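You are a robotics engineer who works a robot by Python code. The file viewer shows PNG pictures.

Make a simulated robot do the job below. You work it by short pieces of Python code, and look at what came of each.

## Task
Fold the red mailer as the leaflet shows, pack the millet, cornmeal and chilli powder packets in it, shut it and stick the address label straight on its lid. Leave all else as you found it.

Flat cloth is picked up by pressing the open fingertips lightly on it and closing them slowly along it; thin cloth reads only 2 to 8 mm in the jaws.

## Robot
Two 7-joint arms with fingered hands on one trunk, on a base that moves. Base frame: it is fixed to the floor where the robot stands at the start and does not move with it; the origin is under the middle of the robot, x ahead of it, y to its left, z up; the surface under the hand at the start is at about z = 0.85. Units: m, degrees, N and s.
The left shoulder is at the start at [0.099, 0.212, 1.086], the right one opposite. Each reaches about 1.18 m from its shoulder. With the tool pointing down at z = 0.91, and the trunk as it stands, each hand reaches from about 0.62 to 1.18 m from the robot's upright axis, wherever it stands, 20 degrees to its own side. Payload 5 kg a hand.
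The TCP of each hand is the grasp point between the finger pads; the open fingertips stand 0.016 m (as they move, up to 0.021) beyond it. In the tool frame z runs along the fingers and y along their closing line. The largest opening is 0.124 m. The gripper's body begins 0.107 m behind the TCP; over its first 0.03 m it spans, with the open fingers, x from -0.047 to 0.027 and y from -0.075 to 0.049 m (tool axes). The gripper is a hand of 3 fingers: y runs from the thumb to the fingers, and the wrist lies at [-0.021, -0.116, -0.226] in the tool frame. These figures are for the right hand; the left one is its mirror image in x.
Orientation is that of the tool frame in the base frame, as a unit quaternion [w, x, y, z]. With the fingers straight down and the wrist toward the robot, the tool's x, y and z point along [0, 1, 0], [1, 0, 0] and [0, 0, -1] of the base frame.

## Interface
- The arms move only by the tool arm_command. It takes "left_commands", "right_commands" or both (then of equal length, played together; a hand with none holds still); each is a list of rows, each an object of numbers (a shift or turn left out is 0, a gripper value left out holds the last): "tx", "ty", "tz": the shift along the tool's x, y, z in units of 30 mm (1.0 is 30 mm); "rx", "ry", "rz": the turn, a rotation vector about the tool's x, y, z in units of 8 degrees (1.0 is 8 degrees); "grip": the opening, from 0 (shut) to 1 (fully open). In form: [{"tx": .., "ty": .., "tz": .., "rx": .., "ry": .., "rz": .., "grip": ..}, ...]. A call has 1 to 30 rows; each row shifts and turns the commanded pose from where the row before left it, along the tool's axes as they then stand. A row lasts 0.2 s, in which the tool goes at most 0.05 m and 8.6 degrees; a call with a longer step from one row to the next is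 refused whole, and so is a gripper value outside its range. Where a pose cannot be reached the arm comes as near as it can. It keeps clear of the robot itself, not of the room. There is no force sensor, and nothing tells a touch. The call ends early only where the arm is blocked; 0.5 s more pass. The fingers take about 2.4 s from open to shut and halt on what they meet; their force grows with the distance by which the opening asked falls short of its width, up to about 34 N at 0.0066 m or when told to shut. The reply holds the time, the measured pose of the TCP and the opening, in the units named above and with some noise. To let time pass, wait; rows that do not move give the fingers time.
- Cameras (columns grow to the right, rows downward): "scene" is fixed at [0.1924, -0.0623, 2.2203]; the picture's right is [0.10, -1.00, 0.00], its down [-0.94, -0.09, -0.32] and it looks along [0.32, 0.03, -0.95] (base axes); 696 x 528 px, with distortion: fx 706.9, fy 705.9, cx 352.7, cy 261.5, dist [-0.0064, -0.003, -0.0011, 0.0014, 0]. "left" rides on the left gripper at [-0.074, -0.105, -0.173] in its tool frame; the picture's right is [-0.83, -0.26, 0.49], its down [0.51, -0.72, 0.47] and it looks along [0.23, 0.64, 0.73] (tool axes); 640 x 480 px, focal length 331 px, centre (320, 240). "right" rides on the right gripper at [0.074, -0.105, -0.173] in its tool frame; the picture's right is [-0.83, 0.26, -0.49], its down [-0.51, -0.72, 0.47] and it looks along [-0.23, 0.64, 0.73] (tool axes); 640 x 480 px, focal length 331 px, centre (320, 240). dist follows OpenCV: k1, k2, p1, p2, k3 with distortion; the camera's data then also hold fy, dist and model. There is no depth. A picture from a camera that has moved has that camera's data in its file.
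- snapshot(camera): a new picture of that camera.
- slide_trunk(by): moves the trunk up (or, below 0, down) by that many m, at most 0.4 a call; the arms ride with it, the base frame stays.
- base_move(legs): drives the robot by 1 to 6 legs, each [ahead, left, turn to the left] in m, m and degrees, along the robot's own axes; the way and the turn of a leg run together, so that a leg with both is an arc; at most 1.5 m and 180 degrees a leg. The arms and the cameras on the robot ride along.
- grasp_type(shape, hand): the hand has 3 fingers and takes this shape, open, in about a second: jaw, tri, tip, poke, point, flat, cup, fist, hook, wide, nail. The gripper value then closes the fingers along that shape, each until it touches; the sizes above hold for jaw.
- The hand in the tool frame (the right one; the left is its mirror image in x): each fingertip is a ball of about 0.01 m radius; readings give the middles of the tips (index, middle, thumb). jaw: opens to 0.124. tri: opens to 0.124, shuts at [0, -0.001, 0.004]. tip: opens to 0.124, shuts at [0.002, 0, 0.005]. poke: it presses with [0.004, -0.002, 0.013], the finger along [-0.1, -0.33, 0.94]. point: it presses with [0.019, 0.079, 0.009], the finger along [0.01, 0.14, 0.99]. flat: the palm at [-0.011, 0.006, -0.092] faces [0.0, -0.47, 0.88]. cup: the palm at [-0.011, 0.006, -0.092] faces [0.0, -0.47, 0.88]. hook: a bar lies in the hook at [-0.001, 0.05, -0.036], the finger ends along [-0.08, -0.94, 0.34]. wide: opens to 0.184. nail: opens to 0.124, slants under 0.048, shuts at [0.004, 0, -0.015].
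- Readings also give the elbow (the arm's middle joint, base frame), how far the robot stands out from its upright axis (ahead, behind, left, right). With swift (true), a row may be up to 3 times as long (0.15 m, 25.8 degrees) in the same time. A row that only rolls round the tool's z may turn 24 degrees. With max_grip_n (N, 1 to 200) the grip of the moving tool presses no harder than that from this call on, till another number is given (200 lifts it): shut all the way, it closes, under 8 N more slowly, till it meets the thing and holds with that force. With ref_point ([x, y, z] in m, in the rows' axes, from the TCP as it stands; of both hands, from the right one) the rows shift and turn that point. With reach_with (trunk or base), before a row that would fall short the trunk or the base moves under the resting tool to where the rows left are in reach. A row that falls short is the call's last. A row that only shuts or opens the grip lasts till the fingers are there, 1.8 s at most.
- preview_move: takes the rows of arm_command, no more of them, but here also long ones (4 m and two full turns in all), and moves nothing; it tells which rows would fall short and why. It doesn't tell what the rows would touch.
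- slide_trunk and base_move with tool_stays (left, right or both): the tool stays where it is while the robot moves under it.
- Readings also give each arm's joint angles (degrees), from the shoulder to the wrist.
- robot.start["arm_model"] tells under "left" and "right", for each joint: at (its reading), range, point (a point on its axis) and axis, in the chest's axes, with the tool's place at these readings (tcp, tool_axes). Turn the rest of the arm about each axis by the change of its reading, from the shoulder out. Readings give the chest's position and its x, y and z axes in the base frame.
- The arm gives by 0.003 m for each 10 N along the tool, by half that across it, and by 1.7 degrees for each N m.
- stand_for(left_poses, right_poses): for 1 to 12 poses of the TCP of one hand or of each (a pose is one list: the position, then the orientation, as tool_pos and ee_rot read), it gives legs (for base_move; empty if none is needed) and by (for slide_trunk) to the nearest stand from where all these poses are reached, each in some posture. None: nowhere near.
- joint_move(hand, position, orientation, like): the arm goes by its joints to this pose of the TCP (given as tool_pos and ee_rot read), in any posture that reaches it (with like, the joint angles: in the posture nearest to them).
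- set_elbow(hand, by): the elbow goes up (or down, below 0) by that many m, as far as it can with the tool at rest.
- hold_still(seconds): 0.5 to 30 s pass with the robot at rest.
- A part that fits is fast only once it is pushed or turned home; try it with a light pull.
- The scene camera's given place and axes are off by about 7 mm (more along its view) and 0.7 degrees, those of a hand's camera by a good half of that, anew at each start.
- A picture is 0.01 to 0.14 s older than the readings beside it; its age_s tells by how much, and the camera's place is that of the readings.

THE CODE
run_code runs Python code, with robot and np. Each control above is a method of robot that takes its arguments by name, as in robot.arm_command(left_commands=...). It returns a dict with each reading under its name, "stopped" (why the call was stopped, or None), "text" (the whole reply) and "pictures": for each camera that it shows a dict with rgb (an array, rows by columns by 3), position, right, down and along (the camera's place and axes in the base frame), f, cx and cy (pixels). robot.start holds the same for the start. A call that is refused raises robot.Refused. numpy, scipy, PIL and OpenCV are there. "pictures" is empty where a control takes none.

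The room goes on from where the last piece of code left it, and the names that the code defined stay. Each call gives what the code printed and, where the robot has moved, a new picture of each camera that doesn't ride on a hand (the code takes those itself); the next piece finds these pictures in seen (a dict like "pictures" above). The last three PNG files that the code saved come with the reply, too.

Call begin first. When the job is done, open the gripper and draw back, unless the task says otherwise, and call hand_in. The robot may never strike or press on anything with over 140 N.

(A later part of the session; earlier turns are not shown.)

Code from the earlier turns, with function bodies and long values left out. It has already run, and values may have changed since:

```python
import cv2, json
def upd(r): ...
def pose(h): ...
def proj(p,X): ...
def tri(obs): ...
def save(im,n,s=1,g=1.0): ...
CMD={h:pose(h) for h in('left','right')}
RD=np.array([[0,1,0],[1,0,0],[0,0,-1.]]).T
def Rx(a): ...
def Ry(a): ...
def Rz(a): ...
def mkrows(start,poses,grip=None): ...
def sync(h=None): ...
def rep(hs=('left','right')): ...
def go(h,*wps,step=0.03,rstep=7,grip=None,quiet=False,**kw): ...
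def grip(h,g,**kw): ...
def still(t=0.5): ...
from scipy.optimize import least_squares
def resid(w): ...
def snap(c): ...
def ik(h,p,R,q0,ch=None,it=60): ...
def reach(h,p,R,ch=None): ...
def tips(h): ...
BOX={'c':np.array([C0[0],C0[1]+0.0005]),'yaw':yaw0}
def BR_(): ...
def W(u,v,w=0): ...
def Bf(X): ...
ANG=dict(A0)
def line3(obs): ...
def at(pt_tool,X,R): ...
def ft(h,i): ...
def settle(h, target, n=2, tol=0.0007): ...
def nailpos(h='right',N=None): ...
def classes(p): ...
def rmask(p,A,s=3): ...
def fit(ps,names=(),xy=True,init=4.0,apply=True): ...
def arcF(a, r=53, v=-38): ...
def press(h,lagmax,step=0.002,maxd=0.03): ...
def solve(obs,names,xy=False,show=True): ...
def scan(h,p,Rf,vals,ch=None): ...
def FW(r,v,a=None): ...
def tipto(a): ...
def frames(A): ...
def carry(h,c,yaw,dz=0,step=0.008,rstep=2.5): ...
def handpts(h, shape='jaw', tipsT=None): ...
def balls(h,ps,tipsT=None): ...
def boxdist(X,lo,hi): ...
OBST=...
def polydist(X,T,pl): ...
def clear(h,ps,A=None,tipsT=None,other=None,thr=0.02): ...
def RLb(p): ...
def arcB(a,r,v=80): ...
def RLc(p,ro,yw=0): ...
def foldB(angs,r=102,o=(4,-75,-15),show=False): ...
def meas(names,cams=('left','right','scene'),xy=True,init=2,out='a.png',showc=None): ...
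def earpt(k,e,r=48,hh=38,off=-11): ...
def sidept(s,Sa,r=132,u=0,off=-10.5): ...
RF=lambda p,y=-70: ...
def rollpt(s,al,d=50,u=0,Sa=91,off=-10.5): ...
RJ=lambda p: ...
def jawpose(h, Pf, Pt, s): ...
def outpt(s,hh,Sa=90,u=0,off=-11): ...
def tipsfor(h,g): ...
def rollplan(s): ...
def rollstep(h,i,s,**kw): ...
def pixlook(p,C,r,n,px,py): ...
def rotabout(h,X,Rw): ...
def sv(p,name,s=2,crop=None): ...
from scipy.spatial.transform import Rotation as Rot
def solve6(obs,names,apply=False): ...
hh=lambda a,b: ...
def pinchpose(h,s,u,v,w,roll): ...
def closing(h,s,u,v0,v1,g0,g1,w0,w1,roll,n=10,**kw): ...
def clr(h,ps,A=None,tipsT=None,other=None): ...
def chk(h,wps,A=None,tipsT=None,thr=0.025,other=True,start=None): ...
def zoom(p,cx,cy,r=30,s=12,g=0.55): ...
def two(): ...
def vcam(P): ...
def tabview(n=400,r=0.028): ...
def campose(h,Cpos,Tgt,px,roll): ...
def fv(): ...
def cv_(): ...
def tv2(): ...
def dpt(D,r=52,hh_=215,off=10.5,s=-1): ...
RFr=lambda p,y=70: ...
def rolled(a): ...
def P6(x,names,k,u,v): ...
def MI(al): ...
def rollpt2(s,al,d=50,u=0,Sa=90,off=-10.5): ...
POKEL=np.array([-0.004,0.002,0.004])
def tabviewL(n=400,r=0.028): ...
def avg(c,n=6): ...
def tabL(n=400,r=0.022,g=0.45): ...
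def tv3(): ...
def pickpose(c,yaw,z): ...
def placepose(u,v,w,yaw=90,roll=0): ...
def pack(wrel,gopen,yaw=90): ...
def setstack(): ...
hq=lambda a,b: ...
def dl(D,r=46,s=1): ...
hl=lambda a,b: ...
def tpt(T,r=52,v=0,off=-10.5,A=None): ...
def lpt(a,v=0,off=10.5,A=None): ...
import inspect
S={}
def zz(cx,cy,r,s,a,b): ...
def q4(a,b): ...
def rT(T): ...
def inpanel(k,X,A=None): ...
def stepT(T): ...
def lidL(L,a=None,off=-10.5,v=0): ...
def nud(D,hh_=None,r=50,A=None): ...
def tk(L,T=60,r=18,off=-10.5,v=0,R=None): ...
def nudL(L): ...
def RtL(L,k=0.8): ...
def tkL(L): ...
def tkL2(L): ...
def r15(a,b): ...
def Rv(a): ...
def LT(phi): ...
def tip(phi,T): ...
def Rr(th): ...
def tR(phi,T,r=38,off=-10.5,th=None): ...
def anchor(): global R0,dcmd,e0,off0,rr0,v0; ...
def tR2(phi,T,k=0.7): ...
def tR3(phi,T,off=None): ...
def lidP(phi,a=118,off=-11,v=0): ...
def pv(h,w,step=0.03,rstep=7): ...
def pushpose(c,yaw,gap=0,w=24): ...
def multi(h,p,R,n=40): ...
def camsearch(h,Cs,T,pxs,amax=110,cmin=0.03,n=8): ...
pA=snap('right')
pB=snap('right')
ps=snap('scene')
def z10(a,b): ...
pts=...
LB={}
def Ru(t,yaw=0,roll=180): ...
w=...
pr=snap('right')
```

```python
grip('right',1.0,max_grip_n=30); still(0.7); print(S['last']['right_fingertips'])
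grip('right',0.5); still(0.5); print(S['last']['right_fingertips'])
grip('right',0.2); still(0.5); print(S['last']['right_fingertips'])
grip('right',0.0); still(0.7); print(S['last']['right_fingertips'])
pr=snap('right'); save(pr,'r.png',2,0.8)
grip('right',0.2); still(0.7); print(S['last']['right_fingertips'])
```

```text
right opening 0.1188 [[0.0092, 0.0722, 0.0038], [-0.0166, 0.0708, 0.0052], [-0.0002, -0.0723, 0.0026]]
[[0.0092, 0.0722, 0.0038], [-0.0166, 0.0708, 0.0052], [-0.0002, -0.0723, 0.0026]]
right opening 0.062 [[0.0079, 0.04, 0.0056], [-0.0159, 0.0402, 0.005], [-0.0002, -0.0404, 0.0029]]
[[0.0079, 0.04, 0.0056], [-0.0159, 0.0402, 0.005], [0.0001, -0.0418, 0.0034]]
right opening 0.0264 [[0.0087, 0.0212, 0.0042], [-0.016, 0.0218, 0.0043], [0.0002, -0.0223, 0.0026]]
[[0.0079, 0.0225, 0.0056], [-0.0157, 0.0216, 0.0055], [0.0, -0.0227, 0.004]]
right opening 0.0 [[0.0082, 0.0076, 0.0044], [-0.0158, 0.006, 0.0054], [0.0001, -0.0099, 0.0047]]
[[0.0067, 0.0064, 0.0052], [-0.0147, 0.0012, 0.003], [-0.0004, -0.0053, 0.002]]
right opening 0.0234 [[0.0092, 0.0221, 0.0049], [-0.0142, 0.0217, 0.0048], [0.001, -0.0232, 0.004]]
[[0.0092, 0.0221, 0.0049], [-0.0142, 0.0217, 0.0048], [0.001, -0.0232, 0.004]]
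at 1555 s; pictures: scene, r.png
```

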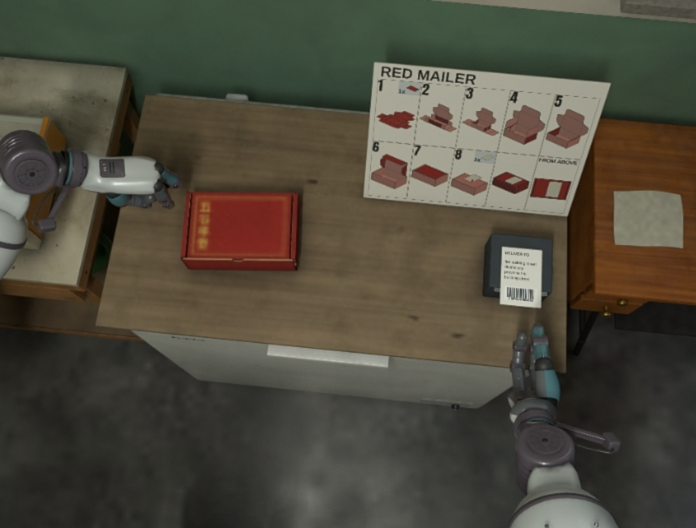

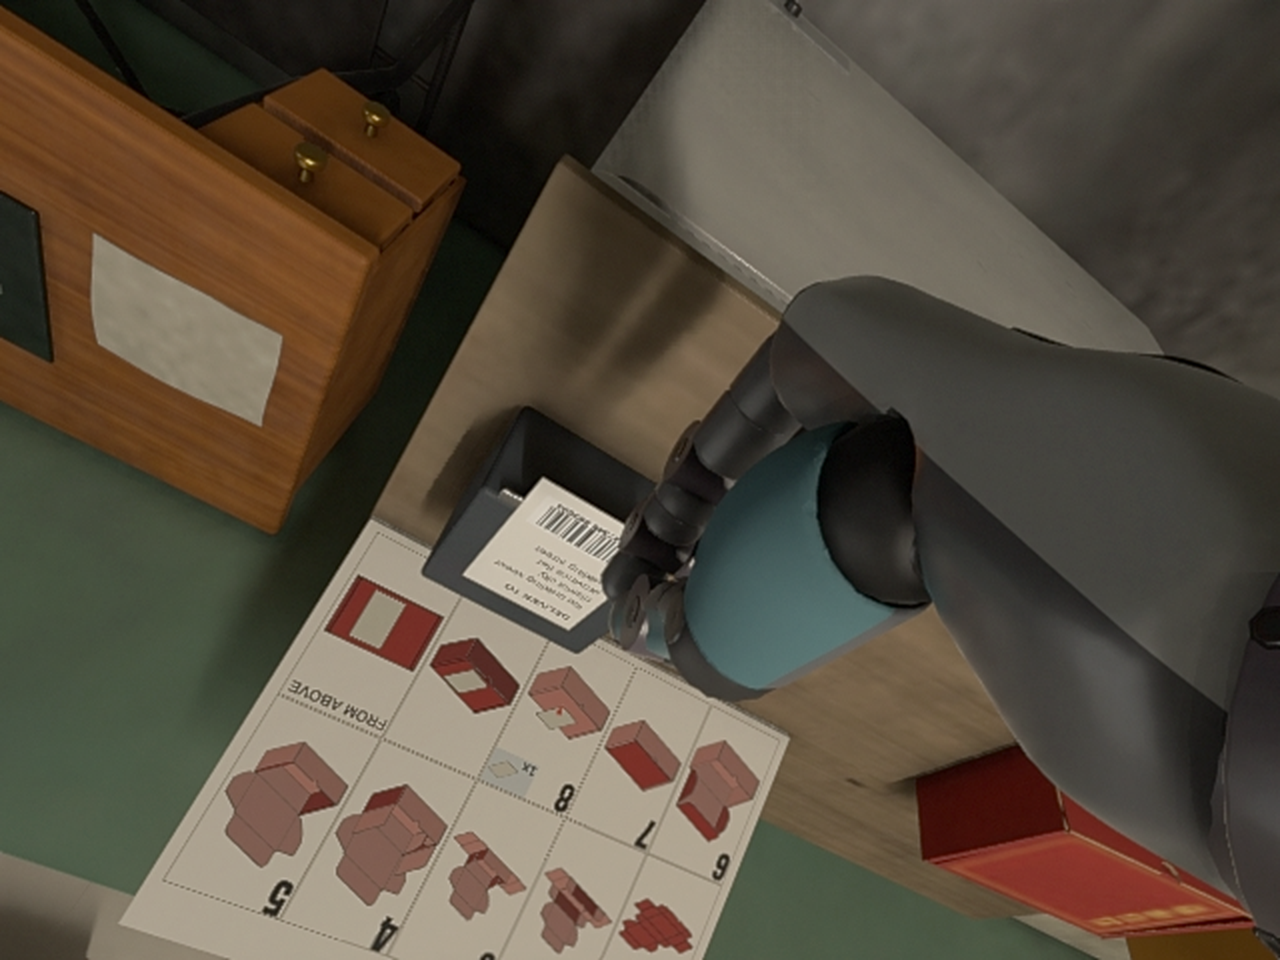

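```python
pC=snap('right')
ex={'NR':(542,477.5),'NL':(668,551),'FL':(569,630.5),'FR':(463,575)}
for k in ex:
    r=tri([(p,*px) for p,px in pts[k]]+[(pC,*hh(*ex[k]))]); print(k,r); LB[k]=r
grip('right',0.0,max_grip_n=14); still(0.7); print(S['last']['right_fingertips'])
grip('right',0.2,max_grip_n=30); still(0.7); print(S['last']['right_fingertips'])
r=upd(robot.set_elbow(hand='right',by=-0.15)); print(r['right_joint angles'],r['right_elbow']); sync('right'); rep(['right'])
```

```text
NR (array([ 0.548 , -0.3943,  0.9387]), [[-1.8, 1.3], [-0.9, 2.9], [-0.2, -0.4], [-0.9, 1.1]])
NL (array([ 0.5493, -0.3178,  0.9389]), [[-5.6, -0.2], [-0.4, 2.1], [-1.1, 0.8]])
FL (array([ 0.6627, -0.3197,  0.9394]), [[-1.5, -0.8], [-0.5, -0.2], [0.3, 0.2], [-0.6, 0.5]])
FR (array([ 0.6625, -0.396 ,  0.939 ]), [[-0.8, -1.0], [-0.7, 2.2], [-0.5, 0.0], [-1.1, 0.9]])
right opening 0.0001 [[0.0078, 0.006, 0.005], [-0.0147, 0.0042, 0.0027], [-0.0002, -0.0069, 0.0034]]
[[0.0095, 0.0045, 0.0048], [-0.0147, 0.0042, 0.0027], [-0.0002, -0.0069, 0.0034]]
right opening 0.0246 [[0.008, 0.0219, 0.0051], [-0.0147, 0.0223, 0.0052], [-0.0002, -0.0222, 0.0026]]
[[0.008, 0.0219, 0.0051], [-0.0147, 0.0223, 0.0052], [-0.0002, -0.0222, 0.0026]]
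[40.0, 140.4, -32.6, 124.2, -149.7, -0.4, 100.7] [-0.0889, -0.3165, 1.4455]
right pos [ 0.4697 -0.3582  1.0304] err [0. 0. 0.] ang 0.0 open 0.0247 t 1559.1
at 1559 s; pictures: scene
```

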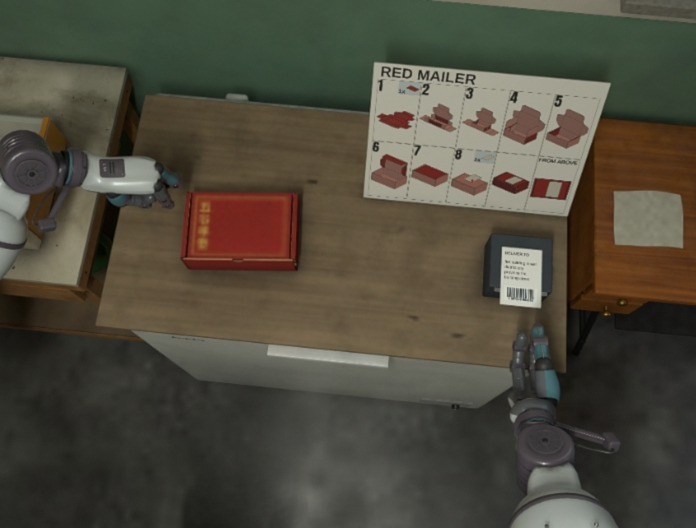

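```python
print(r['text'][:200])
PIN=np.array([-0.002,0,0.0045])
def pinL(x,z,t=3,y=-0.3565,yaw=-0.8): return at(PIN,(x,y,z),Ru(t,yaw))
w=[pinL(0.50,0.94),pinL(0.5595,0.94),pinL(0.55,0.97,8),pinL(0.50,1.03,8),at(PIN,(0.56,0.16,1.03),Ru(12,3)),at(PIN,(0.62,0.16,0.962),Ru(18,3)),at(PIN,(0.55,0.16,0.962),Ru(18,3))]
pv('right',w)
q=np.array(S['last']['right_joint angles'])
for P in w:
    q,e,m=ik('right',P[0],P[1],q,None); print(q.round(0),round(e,4),round(m))
```

```text
time: 1559.1
left_tool_pos: [0.6712, 0.3125, 1.0148]
left_ee_rot: [0.145, 0.981, 0.128, 0.019]
left_opening: 0.0
left_shape: poke
left_fingertips: [[-0.0049, 0.0008, 0.0036], [0.0132, -0.0035, -0.0579
every row is in reach
[  53.  111.  -34.  123. -125.   24.   56.] 0.0002 21
[  44.  101.  -18.  116. -118.   34.   45.] 0.0001 28
[  43.  105.  -14.  116. -105.   37.   37.] 0.0 28
[ 59. 113. -26. 121. -96.  37.  33.] 0.0 23
[ -19.  145.   66.  125. -111.   68.   92.] 0.0002 2
[ -29.  147.   68.  115. -110.   67.   84.] 0.0001 0
[ -28.  145.   69.  125. -112.   71.   91.] 0.0001 2
at 1559 s; pictures: scene
```

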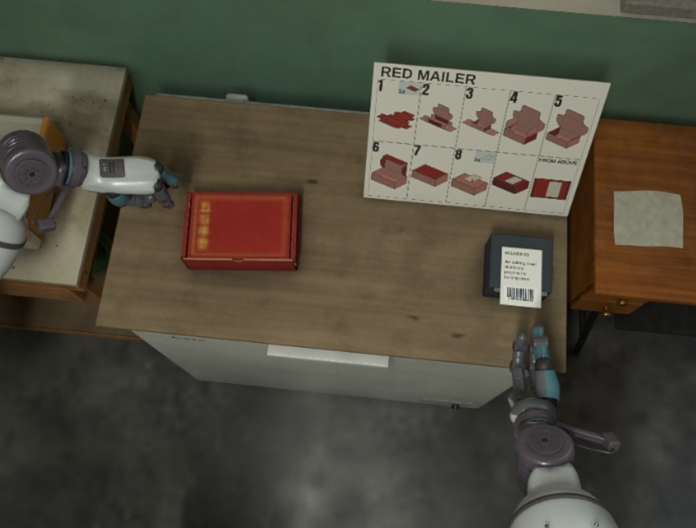

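```python
w=[pinL(0.49,0.96),pinL(0.525,0.940)]
chk('right',w+[pinL(0.5595,0.940)],thr=0.04)
go('right',*w,step=0.02); settle('right',w[-1],n=3)
T_=np.mean([ (still(0.5),tips('right'))[1] for i in range(3)],axis=0); print(T_.round(4))
pr=snap('right'); ps=snap('scene')
im=cv2.resize((255*(pr['rgb']/255.)**0.8).astype(np.uint8),None,fx=2,fy=2,interpolation=cv2.INTER_CUBIC)
uv=(proj(pr,np.array([LB[k][0] for k in ('NL','NR','FR','FL')]))+0.5)*2-0.5
cv2.polylines(im,[np.round(uv*16).astype(np.int32)],True,(0,255,255),1,cv2.LINE_AA,4)
save(im[350:850,350:850],'r.png',2); save(zoom(ps,520,300,45,10,0.9),'b.png'); print(S['last']['right_joint angles'])
```

```text
right path n=13: label:9(thumb2@12) board:11(middle1@9) bar:13(index2@12) printer:14(middle2@12) hand:644(middle2/middle1@12)
right pos [ 0.5184 -0.3587  0.9404] err [-2.1 -0.3  0.2] ang 0.4 open 0.0252 t 1561.0
[[ 0.524  -0.3669  0.918 ]
 [ 0.5245 -0.3442  0.9176]
 [ 0.5237 -0.3586  0.9622]]
[34.9, 119.4, -23.7, 120.6, -139.8, 16.5, 78.3]
at 1566 s; pictures: scene, r.png, b.png
```

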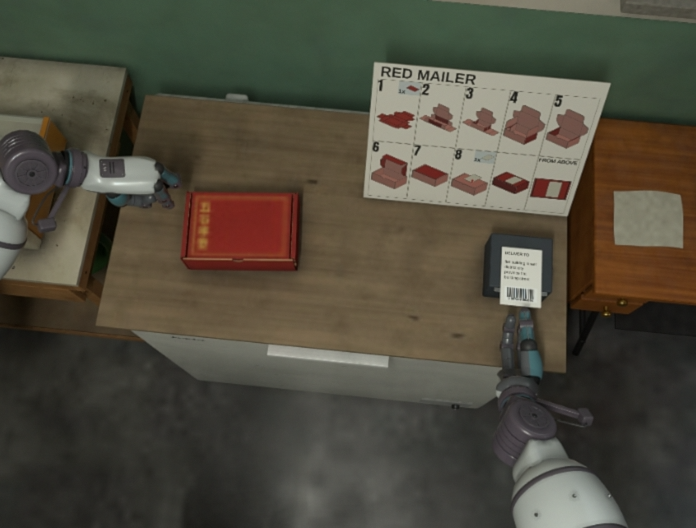

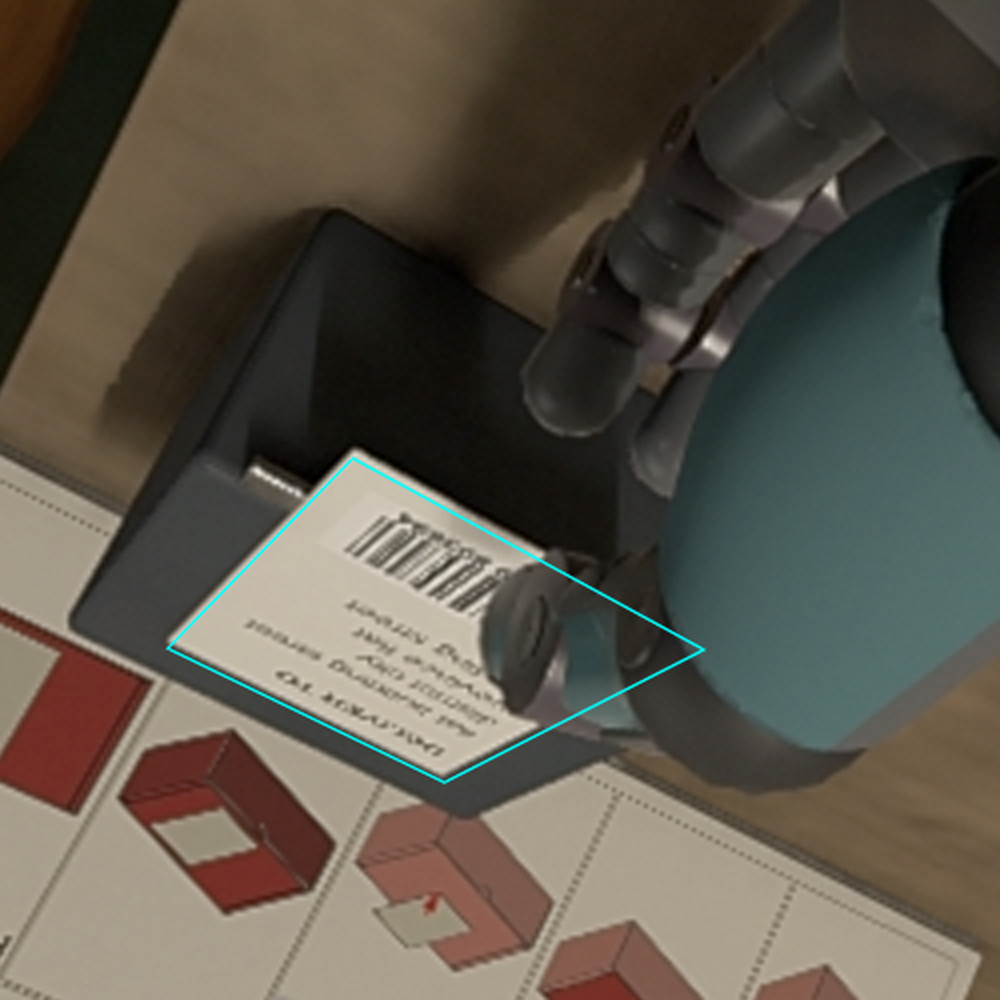

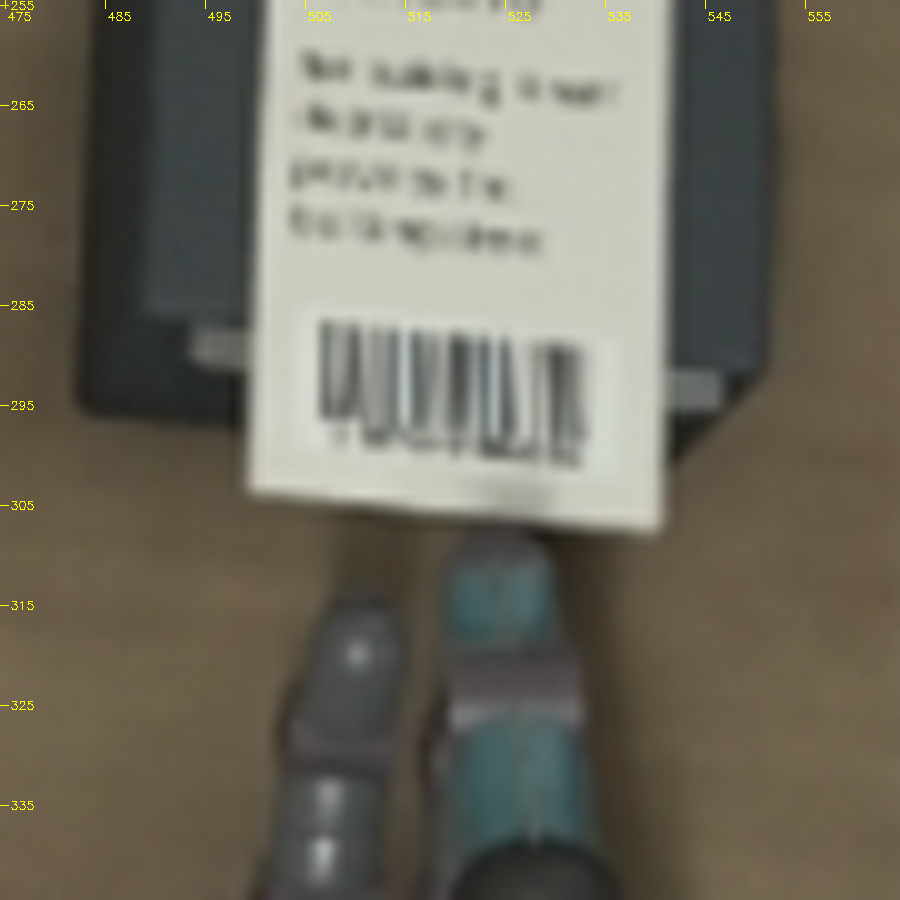

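```python
P=pinL(0.5605,0.9397)
go('right',P,step=0.008); still(0.5); print(tips('right').round(4))
grip('right',0.1,max_grip_n=14); still(0.5)
ps1=snap('scene')
grip('right',0.0,max_grip_n=14); still(0.7); print(S['last']['right_fingertips'],S['last']['right_opening']); print(tips('right').round(4))
def labview(pr,X=None):
    im=cv2.resize((255*(pr['rgb']/255.)**0.8).astype(np.uint8),None,fx=2,fy=2,interpolation=cv2.INTER_CUBIC)
    if X is not None:
        uv=(proj(pr,X)+0.5)*2-0.5; cv2.polylines(im,[np.round(uv*16).astype(np.int32)],True,(0,255,255),1,cv2.LINE_AA,4)
    return im
LX=np.array([LB[k][0] for k in ('NL','NR','FR','FL')])
pr=snap('right'); ps=snap('scene')
save(labview(pr,LX)[350:900,300:850],'r.png',2); save(zoom(ps,520,285,45,10,0.9),'b.png')
```

```text
right pos [ 0.5562 -0.3591  0.9383] err [ 0.2 -0.7 -1.6] ang 0.3 open 0.0252 t 1567.6
[[ 0.56   -0.3671  0.9162]
 [ 0.5605 -0.3444  0.9158]
 [ 0.5597 -0.3588  0.9604]]
right opening 0.0131 [[0.0079, 0.0141, 0.0052], [-0.0164, 0.0159, 0.0052], [0.0008, -0.0171, 0.0026]]
right opening 0.0001 [[0.0079, 0.008, 0.0053], [-0.0142, 0.008, 0.0053], [-0.0005, -0.0074, 0.0033]]
[[0.0076, 0.0078, 0.0046], [-0.0161, 0.0073, 0.0051], [-0.0005, -0.0074, 0.0033]] 0.0001
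[[ 0.5602 -0.3668  0.9304]
 [ 0.5611 -0.3431  0.9309]
 [ 0.5597 -0.3587  0.9456]]
at 1572 s; pictures: scene, r.png, b.png
```

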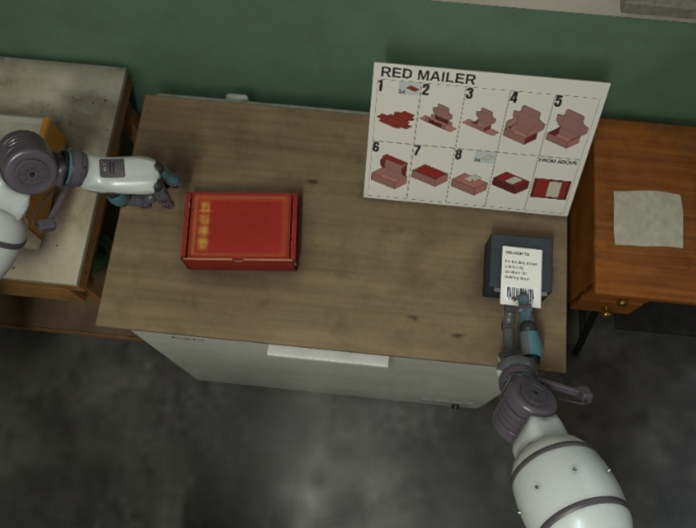

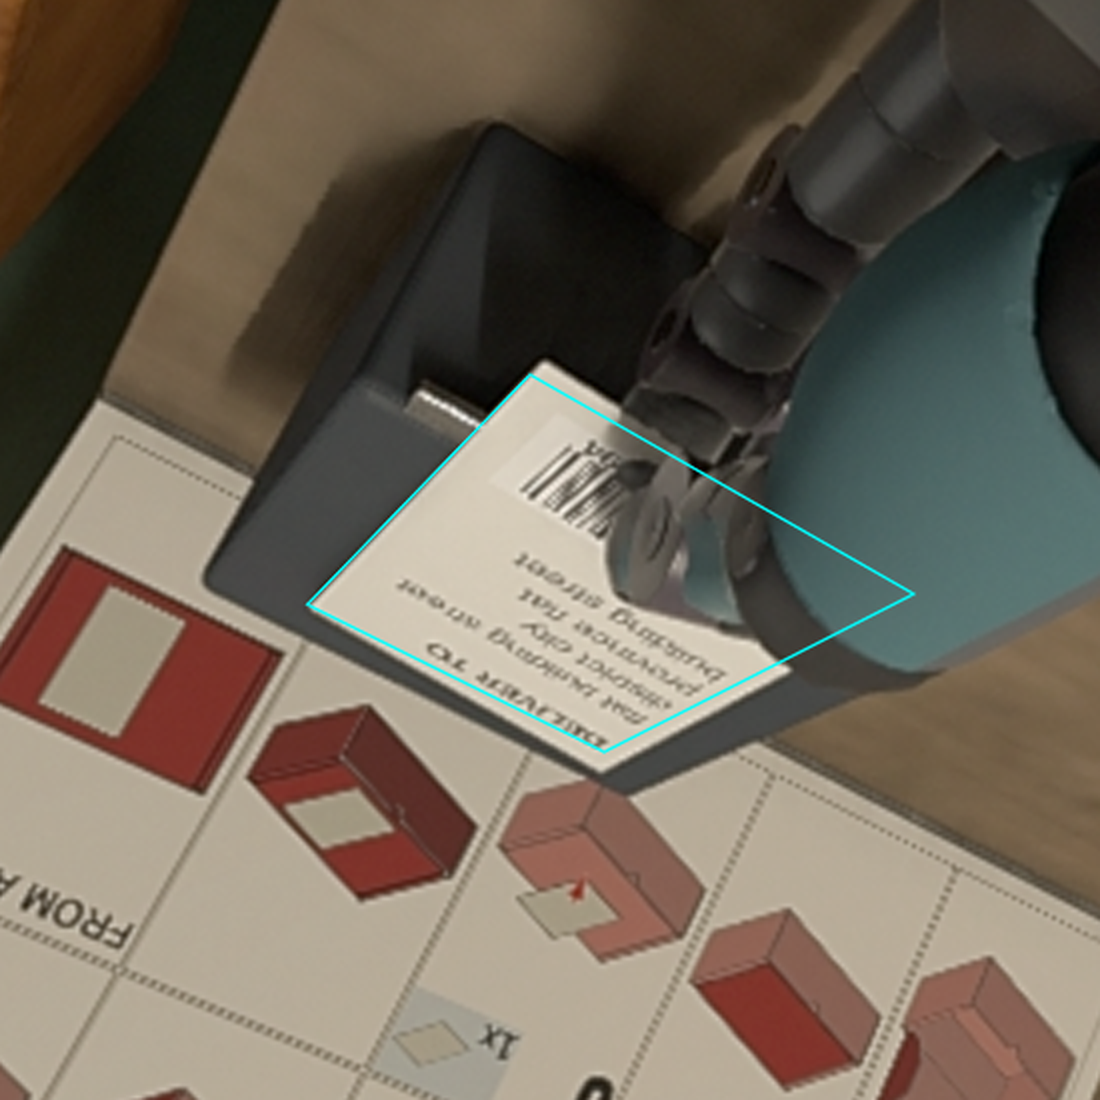

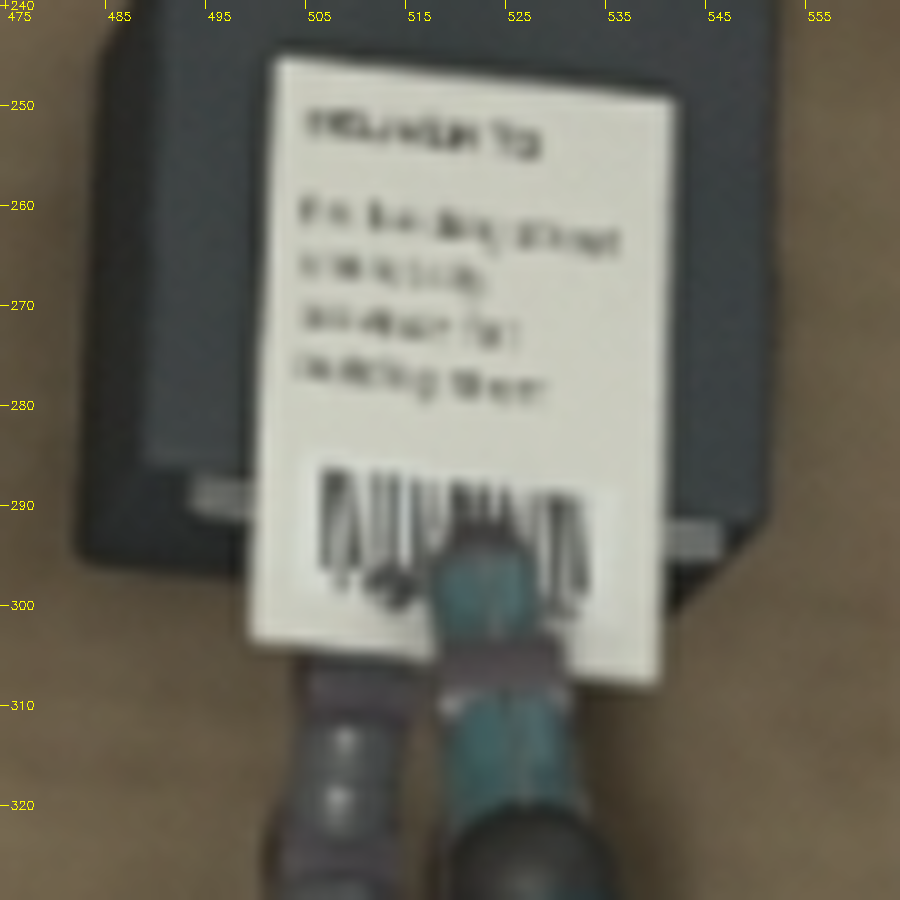

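```python
p,R=CMD['right']
go('right',p+[0,0,0.006],p+[-0.004,0,0.015],step=0.003); still(0.5)
pr=snap('right'); ps=snap('scene')
save(labview(pr,LX)[350:900,300:850],'r.png',2); save(zoom(ps,520,275,45,10,0.9),'b.png'); print(S['last']['right_fingertips'])
```

```text
right pos [ 0.5504 -0.36    0.9559] err [-1.6 -1.6  1. ] ang 0.4 open 0.0001 t 1573.3
[[0.0076, 0.0078, 0.0046], [-0.0161, 0.0073, 0.0051], [-0.0005, -0.0074, 0.0033]]
at 1574 s; pictures: scene, r.png, b.png
```

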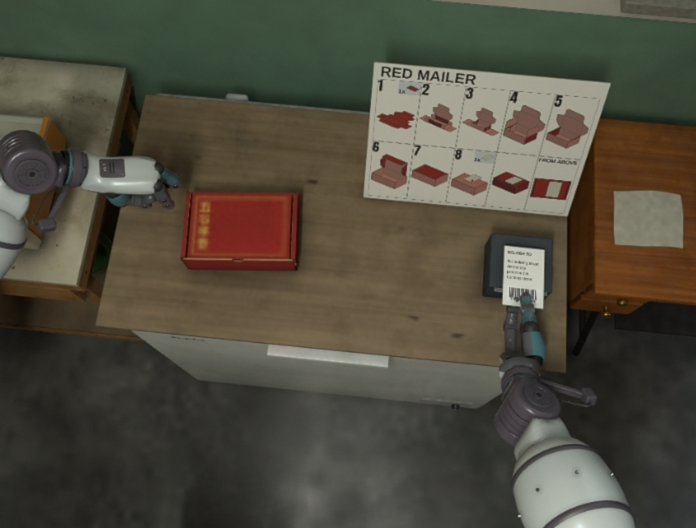

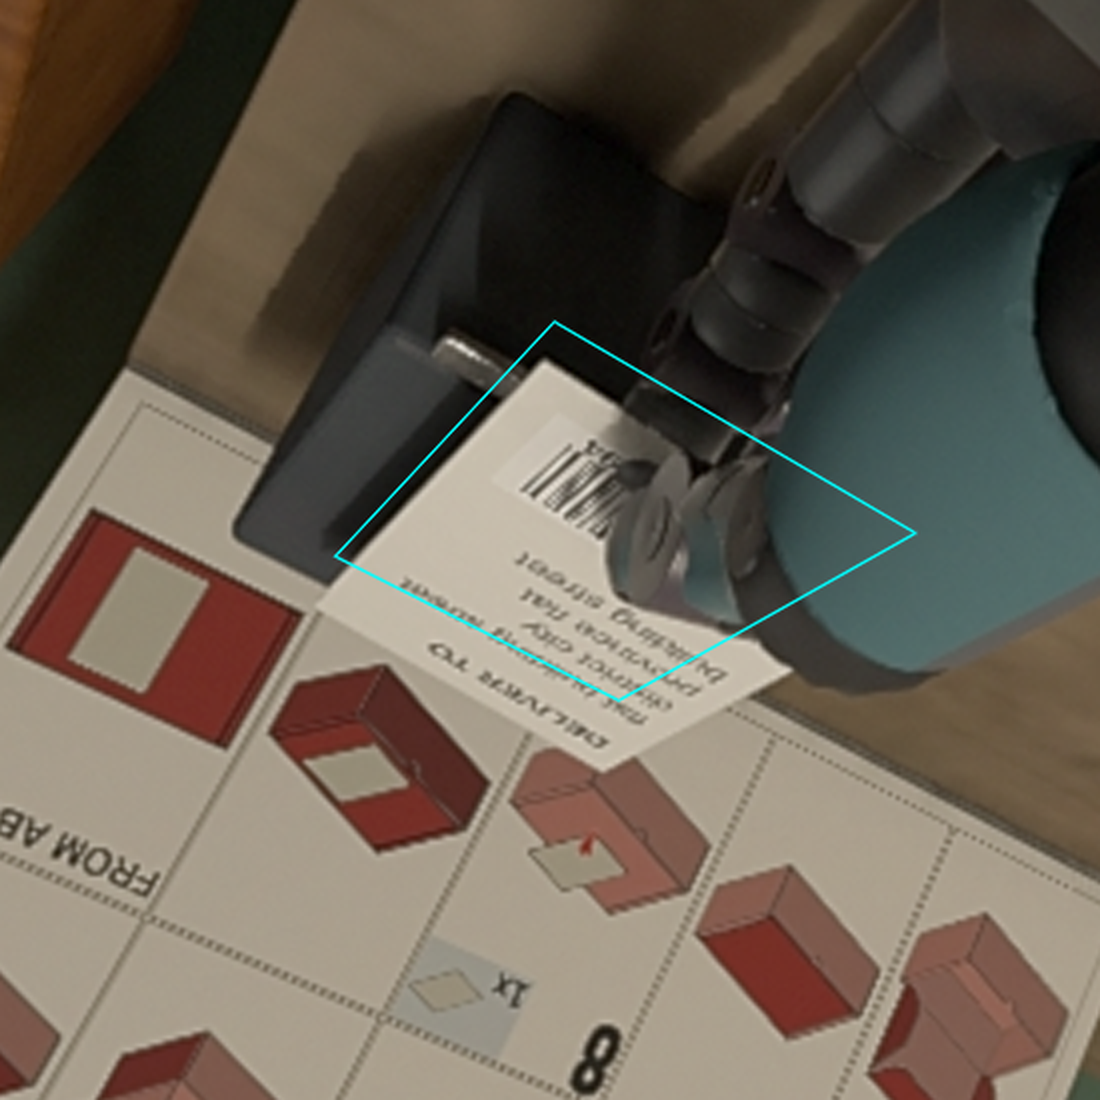

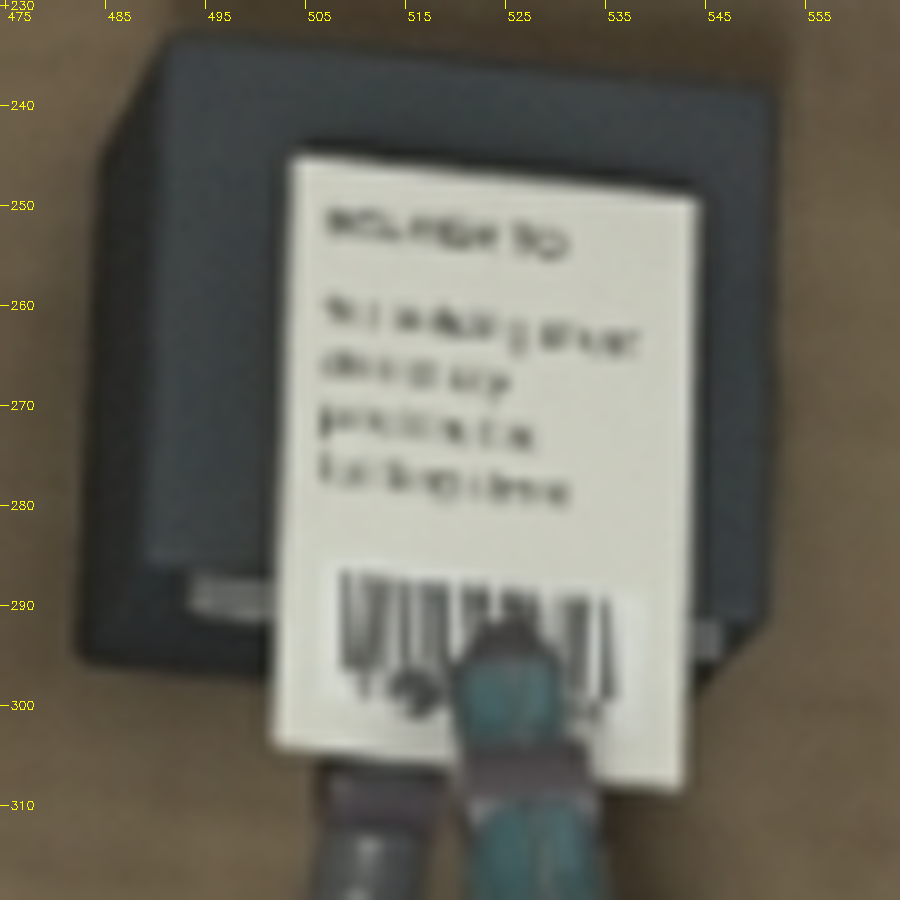

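```python
OBST.pop('label',None)
Rt=BR_()@Rz(-85)@Ry(-17)@RD
wl=[at(POKEL,W(45,110,150),Rt)]
chk('left',wl,thr=0.04); go('left',*wl)
p,R=CMD['right']
w=[p+[-0.005,0,0.05],at(PIN,(0.56,-0.2,1.01),Ru(8,0)),at(PIN,(0.60,0.165,1.0),Ru(12,3))]
if chk('right',w,thr=0.04)>0.0 and pv('right',w):
    go('right',*w,step=0.02,rstep=3); still(1.0)
print(S['last']['right_joint angles'],S['last']['right_fingertips'])
pr=snap('right'); pl=snap('left'); ps=snap('scene')
save(pr,'r.png',2,0.8); save(pl,'l.png',2,0.8); save(zoom(ps,240,230,70,7,0.8),'b.png')
```

```text
left path n=4: hand:633(middle1/middle2@3)
left pos [0.712  0.3035 1.0164] err [ 2.2  2.2 -0.8] ang 0.3 open 0.0 t 1574.7
right path n=50: bar:17(middle2@0) printer:23(middle2@0) hand:142(middle2/index2@49)
every row is in reach
right pos [0.5965 0.1619 1.0001] err [ 0.8 -0.9 -0.8] ang 0.4 open 0.0001 t 1581.4
[-26.5, 146.0, 68.0, 120.0, -116.2, 68.8, 90.2] [[0.0076, 0.0078, 0.0046], [-0.0161, 0.0073, 0.0051], [-0.0005, -0.0074, 0.0033]]
at 1582 s; pictures: scene, r.png, l.png, b.png
```

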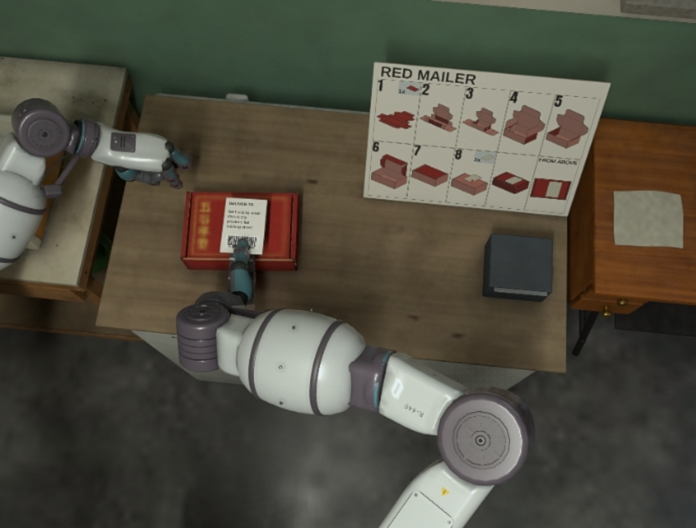

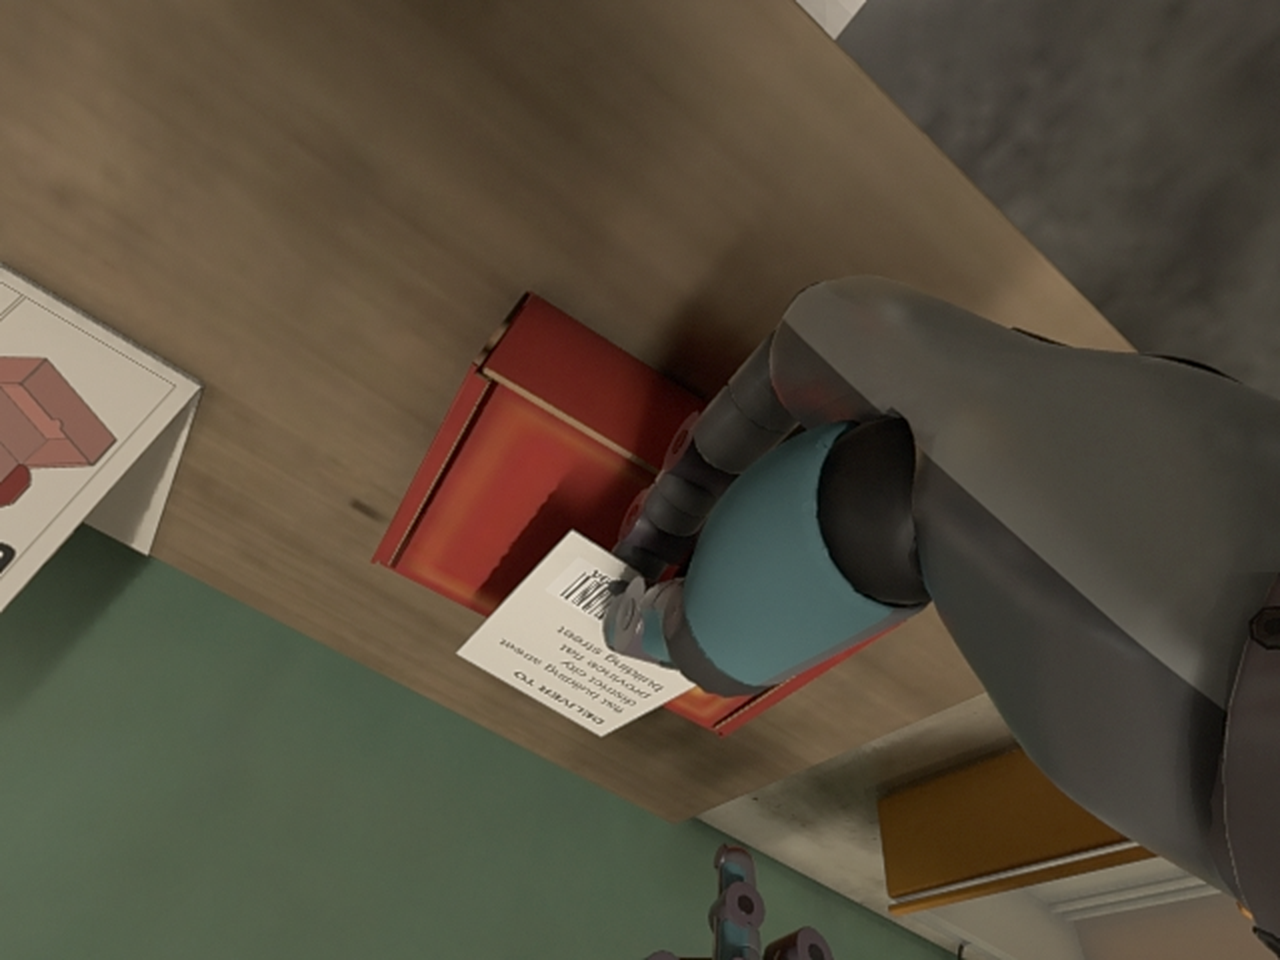

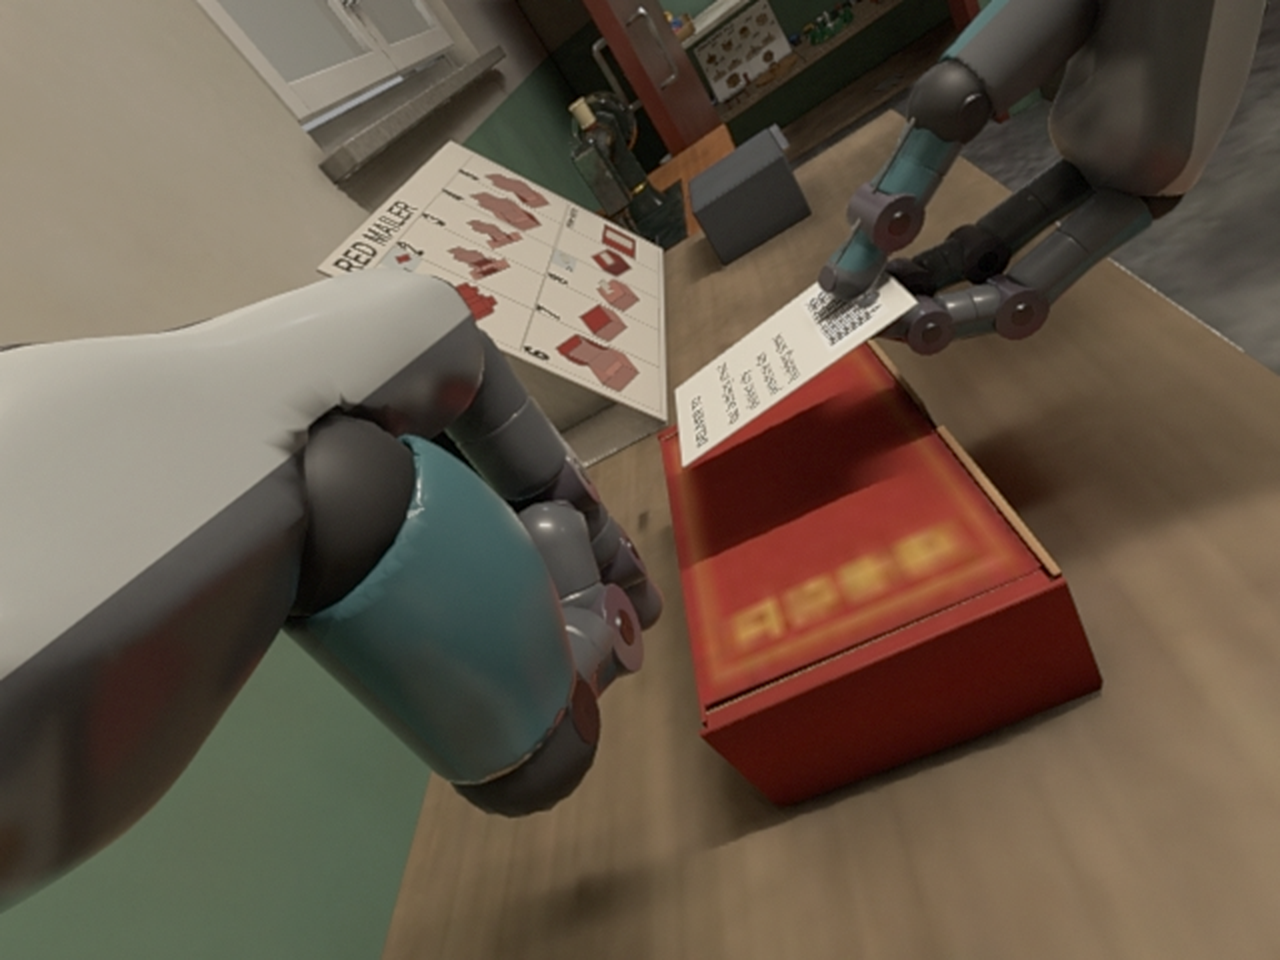

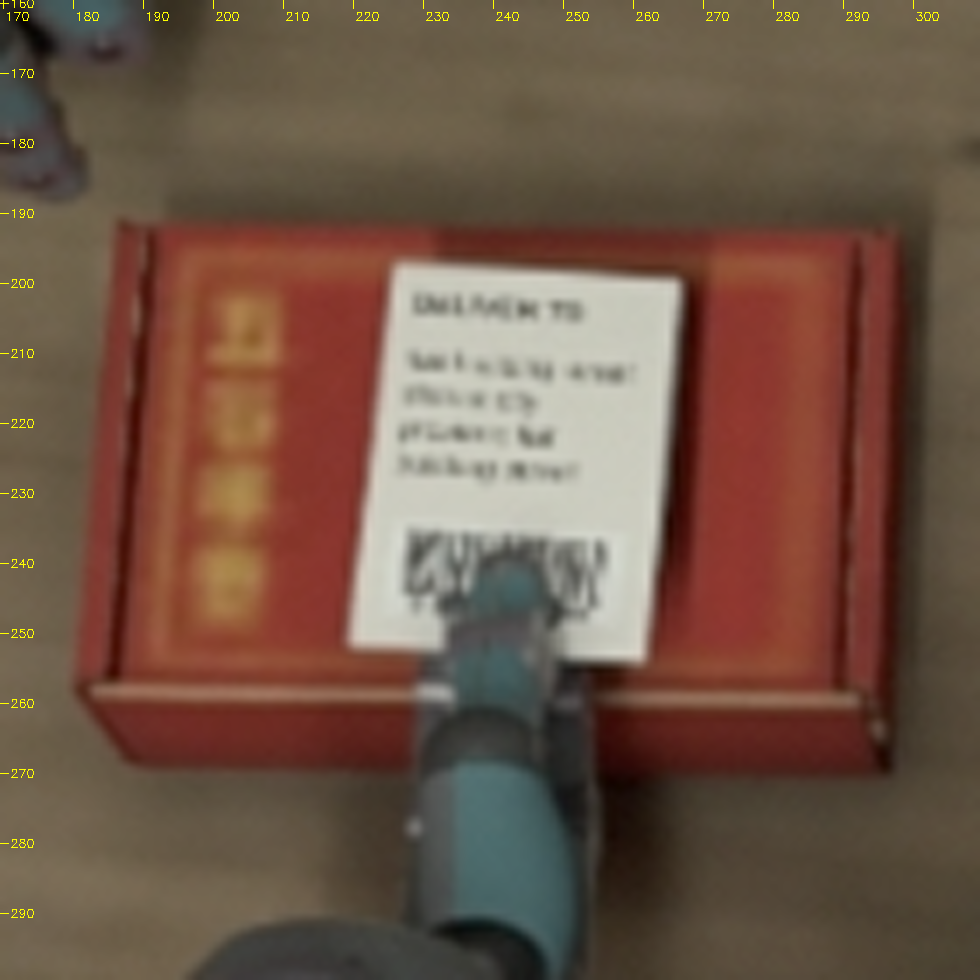

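```python
LL,LWd=114.,76.
LC={'NL':(-LL/2,LWd/2),'NR':(-LL/2,-LWd/2),'FR':(LL/2,-LWd/2),'FL':(LL/2,LWd/2)}
BC={'tFL':(-70,108.7,71.8),'tFR':(-70,-108.7,71.8),'tBL':(70,108.7,71.8),'tBR':(70,-108.7,71.8),'bFL':(-71,108.7,0),'bFR':(-71,-108.7,0),'bBL':(70,108.7,0),'bBR':(70,-108.7,0)}
def bundle(cams,obs,lab0=(0,-20,130,0,8,0),flat=False):
    c0=BOX['c'].copy(); y0=BOX['yaw']; names=list(cams)
    def unpack(x):
        BOX['c']=c0+x[:2]/1000; BOX['yaw']=y0+x[2]
        Rl=Rz(x[8])@Ry(x[7])@Rx(x[6]); t=x[3:6]; cs={}
        for i,n in enumerate(names):
            d=x[9+6*i:15+6*i]; Rc=Rot.from_rotvec(np.radians(d[:3])).as_matrix(); q=dict(cams[n])
            for k in('right','down','along'): q[k]=Rc@np.array(q[k])
            q['position']=np.array(q['position'])+d[3:]/1000; cs[n]=q
        return Rl,t,cs
    def f(x):
        Rl,t,cs=unpack(x); r=[]
        for n,k,px in obs:
            X=W(*BC[k]) if k in BC else W(*(t+Rl@np.array([*LC[k],0])))
            r+=list((proj(cs[n],X)[0]-px)/(0.35 if n=='s' else 0.7))
        for i,n in enumerate(names): d=x[9+6*i:15+6*i]; r+=list(d[:3]/0.3)+list(d[3:]/(4 if n=='s' else 1.5))
        return np.array(r)
    s=least_squares(f,np.r_[0,0,0,lab0,np.zeros(6*len(names))]); Rl,t,cs=unpack(s.x)
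    print('box',BOX['c'],'%.2f'%BOX['yaw'],'label uvw',t.round(1),'roll,pitch,yaw',s.x[6:9].round(2),'rms %.2f'%np.sqrt(np.mean(s.fun[:2*len(obs)]**2)))
    print({k:(t+Rl@np.array([*LC[k],0])).round(1).tolist() for k in LC})
    return Rl,t,s
def z7(a,b): return zz(240,230,70,7,a,b)
obs=[('r','NR',hh(572,530)),('r','FR',hh(456,653)),('r','FL',hh(602,737)),('r','tFR',hh(473,365)),('r','tBR',hh(372,561)),('r','tBL',hh(722,737)),('r','bFR',hh(528,292)),
('l','FR',hh(675,389)),('l','FL',hh(684,467)),('l','NL',hh(918,302)),('l','tBR',hh(657,435)),('l','tBL',hh(701,736)),('l','tFL',hh(1064,583)),('l','bFL',hh(1102,687)),('l','bBL',hh(782,806)),
('s','FL',z7(393,261)),('s','FR',z7(684,278)),('s','NR',z7(646,663)),('s','NL',z7(347,647)),('s','tBL',z7(119,220)),('s','tBR',z7(899,230)),('s','tFL',z7(73,685)),('s','bFL',z7(130,768)),('s','bFR',z7(892,772))]
Rl,t,s=bundle({'r':pr,'l':pl,'s':ps},obs)
print(s.fun[:2*len(obs)].round(1))
```

```text
box [0.6667 0.1871] 3.97 label uvw [-24.5 -17.4 131.2] roll,pitch,yaw [ 3.88  7.07 -1.01] rms 1.07
{'NL': [-80.1, 21.5, 140.8], 'NR': [-82.0, -54.3, 135.6], 'FR': [31.1, -56.3, 121.6], 'FL': [33.1, 19.5, 126.7]}
[-0.5  0.1  0.1  0.4 -0.5  0.1  0.3  0.9  0.4  1.4 -0.7 -0.4  0.6 -2.3  0.3  0.4 -0.4 -0.4  0.8  0.4 -0.6  0.8 -0.2 -0.9 -1.  -0.4  1.8 -0.2 -1.1
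  0.5  1.1  0.5 -1.5  1.  -0.6 -0.2  0.9 -0.9  0.2 -2.5 -2.3 -2.2  1.1  0.7  0.9  0.4  0.2  3.2]
at 1582 s; pictures: none, as the robot has not moved
```

```python
uhat=BR_()[:,0]; vhat=BR_()[:,1]
def grab(Rl,t):
    global RLh,pLh
    p,R=pose('right'); RLh=R.T@(BR_()@Rl); pLh=R.T@(W(*t)-p)
grab(Rl,t); print('label in tool',pLh*1000,'\n',RLh.round(3))
def labpose(th,wf=73.0,uf=58.,v=-20.,yaw=0):
    Rw=BR_()@Rz(yaw)@Ry(th); C=W(uf,v,wf)-Rw@np.array([LL/2000,0,0]); R=Rw@RLh.T
    return (C-R@pLh,R)
ANG.update(B=90,F=90,L=91.8,T=88,Ml=91,Mr=91,Il=89,Ir=89)
for th in (10,12,14,16):
    P=labpose(th); T_=Bf(P[0]+np.array(S['last']['right_fingertips'])@P[1].T)
    print(th,T_.round(0).tolist(),clear('right',P,thr=0.03),reach('right',*P))
pv('right',[labpose(14,85),labpose(14),(labpose(14)[0]-uhat*0.06,labpose(14)[1])])
Rt=BR_()@Rz(-85)@Ry(-17)@RD
print(clear('left',at(POKEL,W(45,-20,86),Rt),other=(labpose(14),),thr=0.02), clr('left',at(POKEL,W(45,-20,86),Rt),other=(labpose(14),))['hand'])
```

```text
label in tool [-3.2856 -4.6758 47.0019] 
 [[-0.    -0.998  0.066]
 [-0.078 -0.065 -0.995]
 [ 0.997 -0.005 -0.078]]
10 [[-42.0, -31.0, 82.0], [-42.0, -8.0, 81.0], [-40.0, -22.0, 97.0]] F:-7(middle2) L:-6(middle2) T:-5(middle2) (array([ -32.,  147.,   69.,  115., -117.,   69.,   84.]), np.float64(0.0039), np.float64(0.0))
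12 [[-42.0, -31.0, 86.0], [-41.0, -8.0, 84.0], [-39.0, -22.0, 100.0]] F:-6(middle2) L:-3(middle2) T:-3(middle2) (array([ -32.,  147.,   69.,  114., -114.,   70.,   82.]), np.float64(0.006), np.float64(0.0))
14 [[-41.0, -31.0, 89.0], [-41.0, -8.0, 88.0], [-38.0, -22.0, 103.0]] F:-4(middle2) L:1(middle2) T:1(middle2) (array([ -31.,  147.,   69.,  113., -111.,   70.,   80.]), np.float64(0.0085), np.float64(0.0))
16 [[-41.0, -31.0, 93.0], [-40.0, -8.0, 91.0], [-37.0, -22.0, 107.0]] F:0(middle2) L:5(middle2) T:5(middle2) (array([ -31.,  147.,   70.,  112., -107.,   70.,   77.]), np.float64(0.0114), np.float64(0.0))
every row is in reach
L:6(index2) (np.float64(0.058999954423358675), 'index2/thumb2')
at 1582 s; pictures: scene
```

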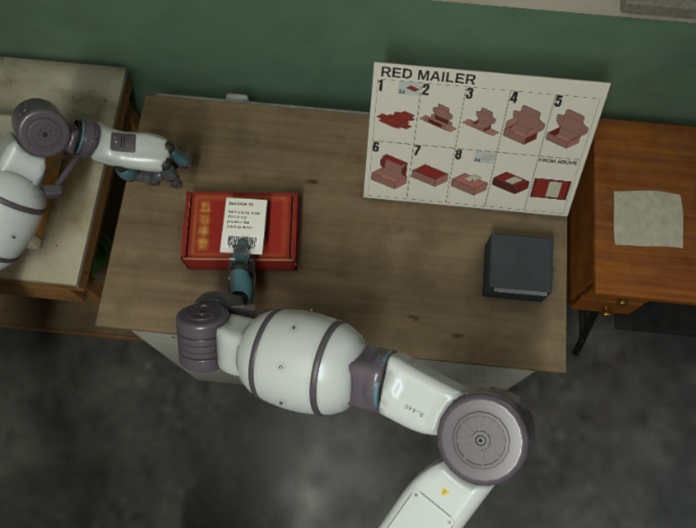

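```python
P=labpose(16,84)
go('right',labpose(14,105),P,step=0.008,rstep=2); settle('right',P,n=3)
print(S['last']['right_joint angles']); rep(['right'])
still(0.5)
pr=snap('right'); pl=snap('left'); ps=snap('scene')
def labX():
    p,R=pose('right'); return np.array([p+R@(pLh+RLh@np.array([*LC[k],0])/1000) for k in ('NL','NR','FR','FL')])
save(labview(pr,labX())[250:850,300:900],'r.png',2); save(labview(pl,labX())[300:900,600:1200],'l.png',2); save(zoom(ps,240,230,70,7,0.8),'b.png')
```

```text
right pos [0.6275 0.1609 0.9783] err [1.5 0.  2.3] ang 0.3 open 0.0001 t 1584.8
[-34.6, 146.8, 75.6, 111.3, -108.5, 74.5, 75.4]
right pos [0.6247 0.1602 0.9771] err [-1.3 -0.7  1.1] ang 0.4 open 0.0001 t 1587.9
at 1588 s; pictures: scene, r.png, l.png, b.png
```

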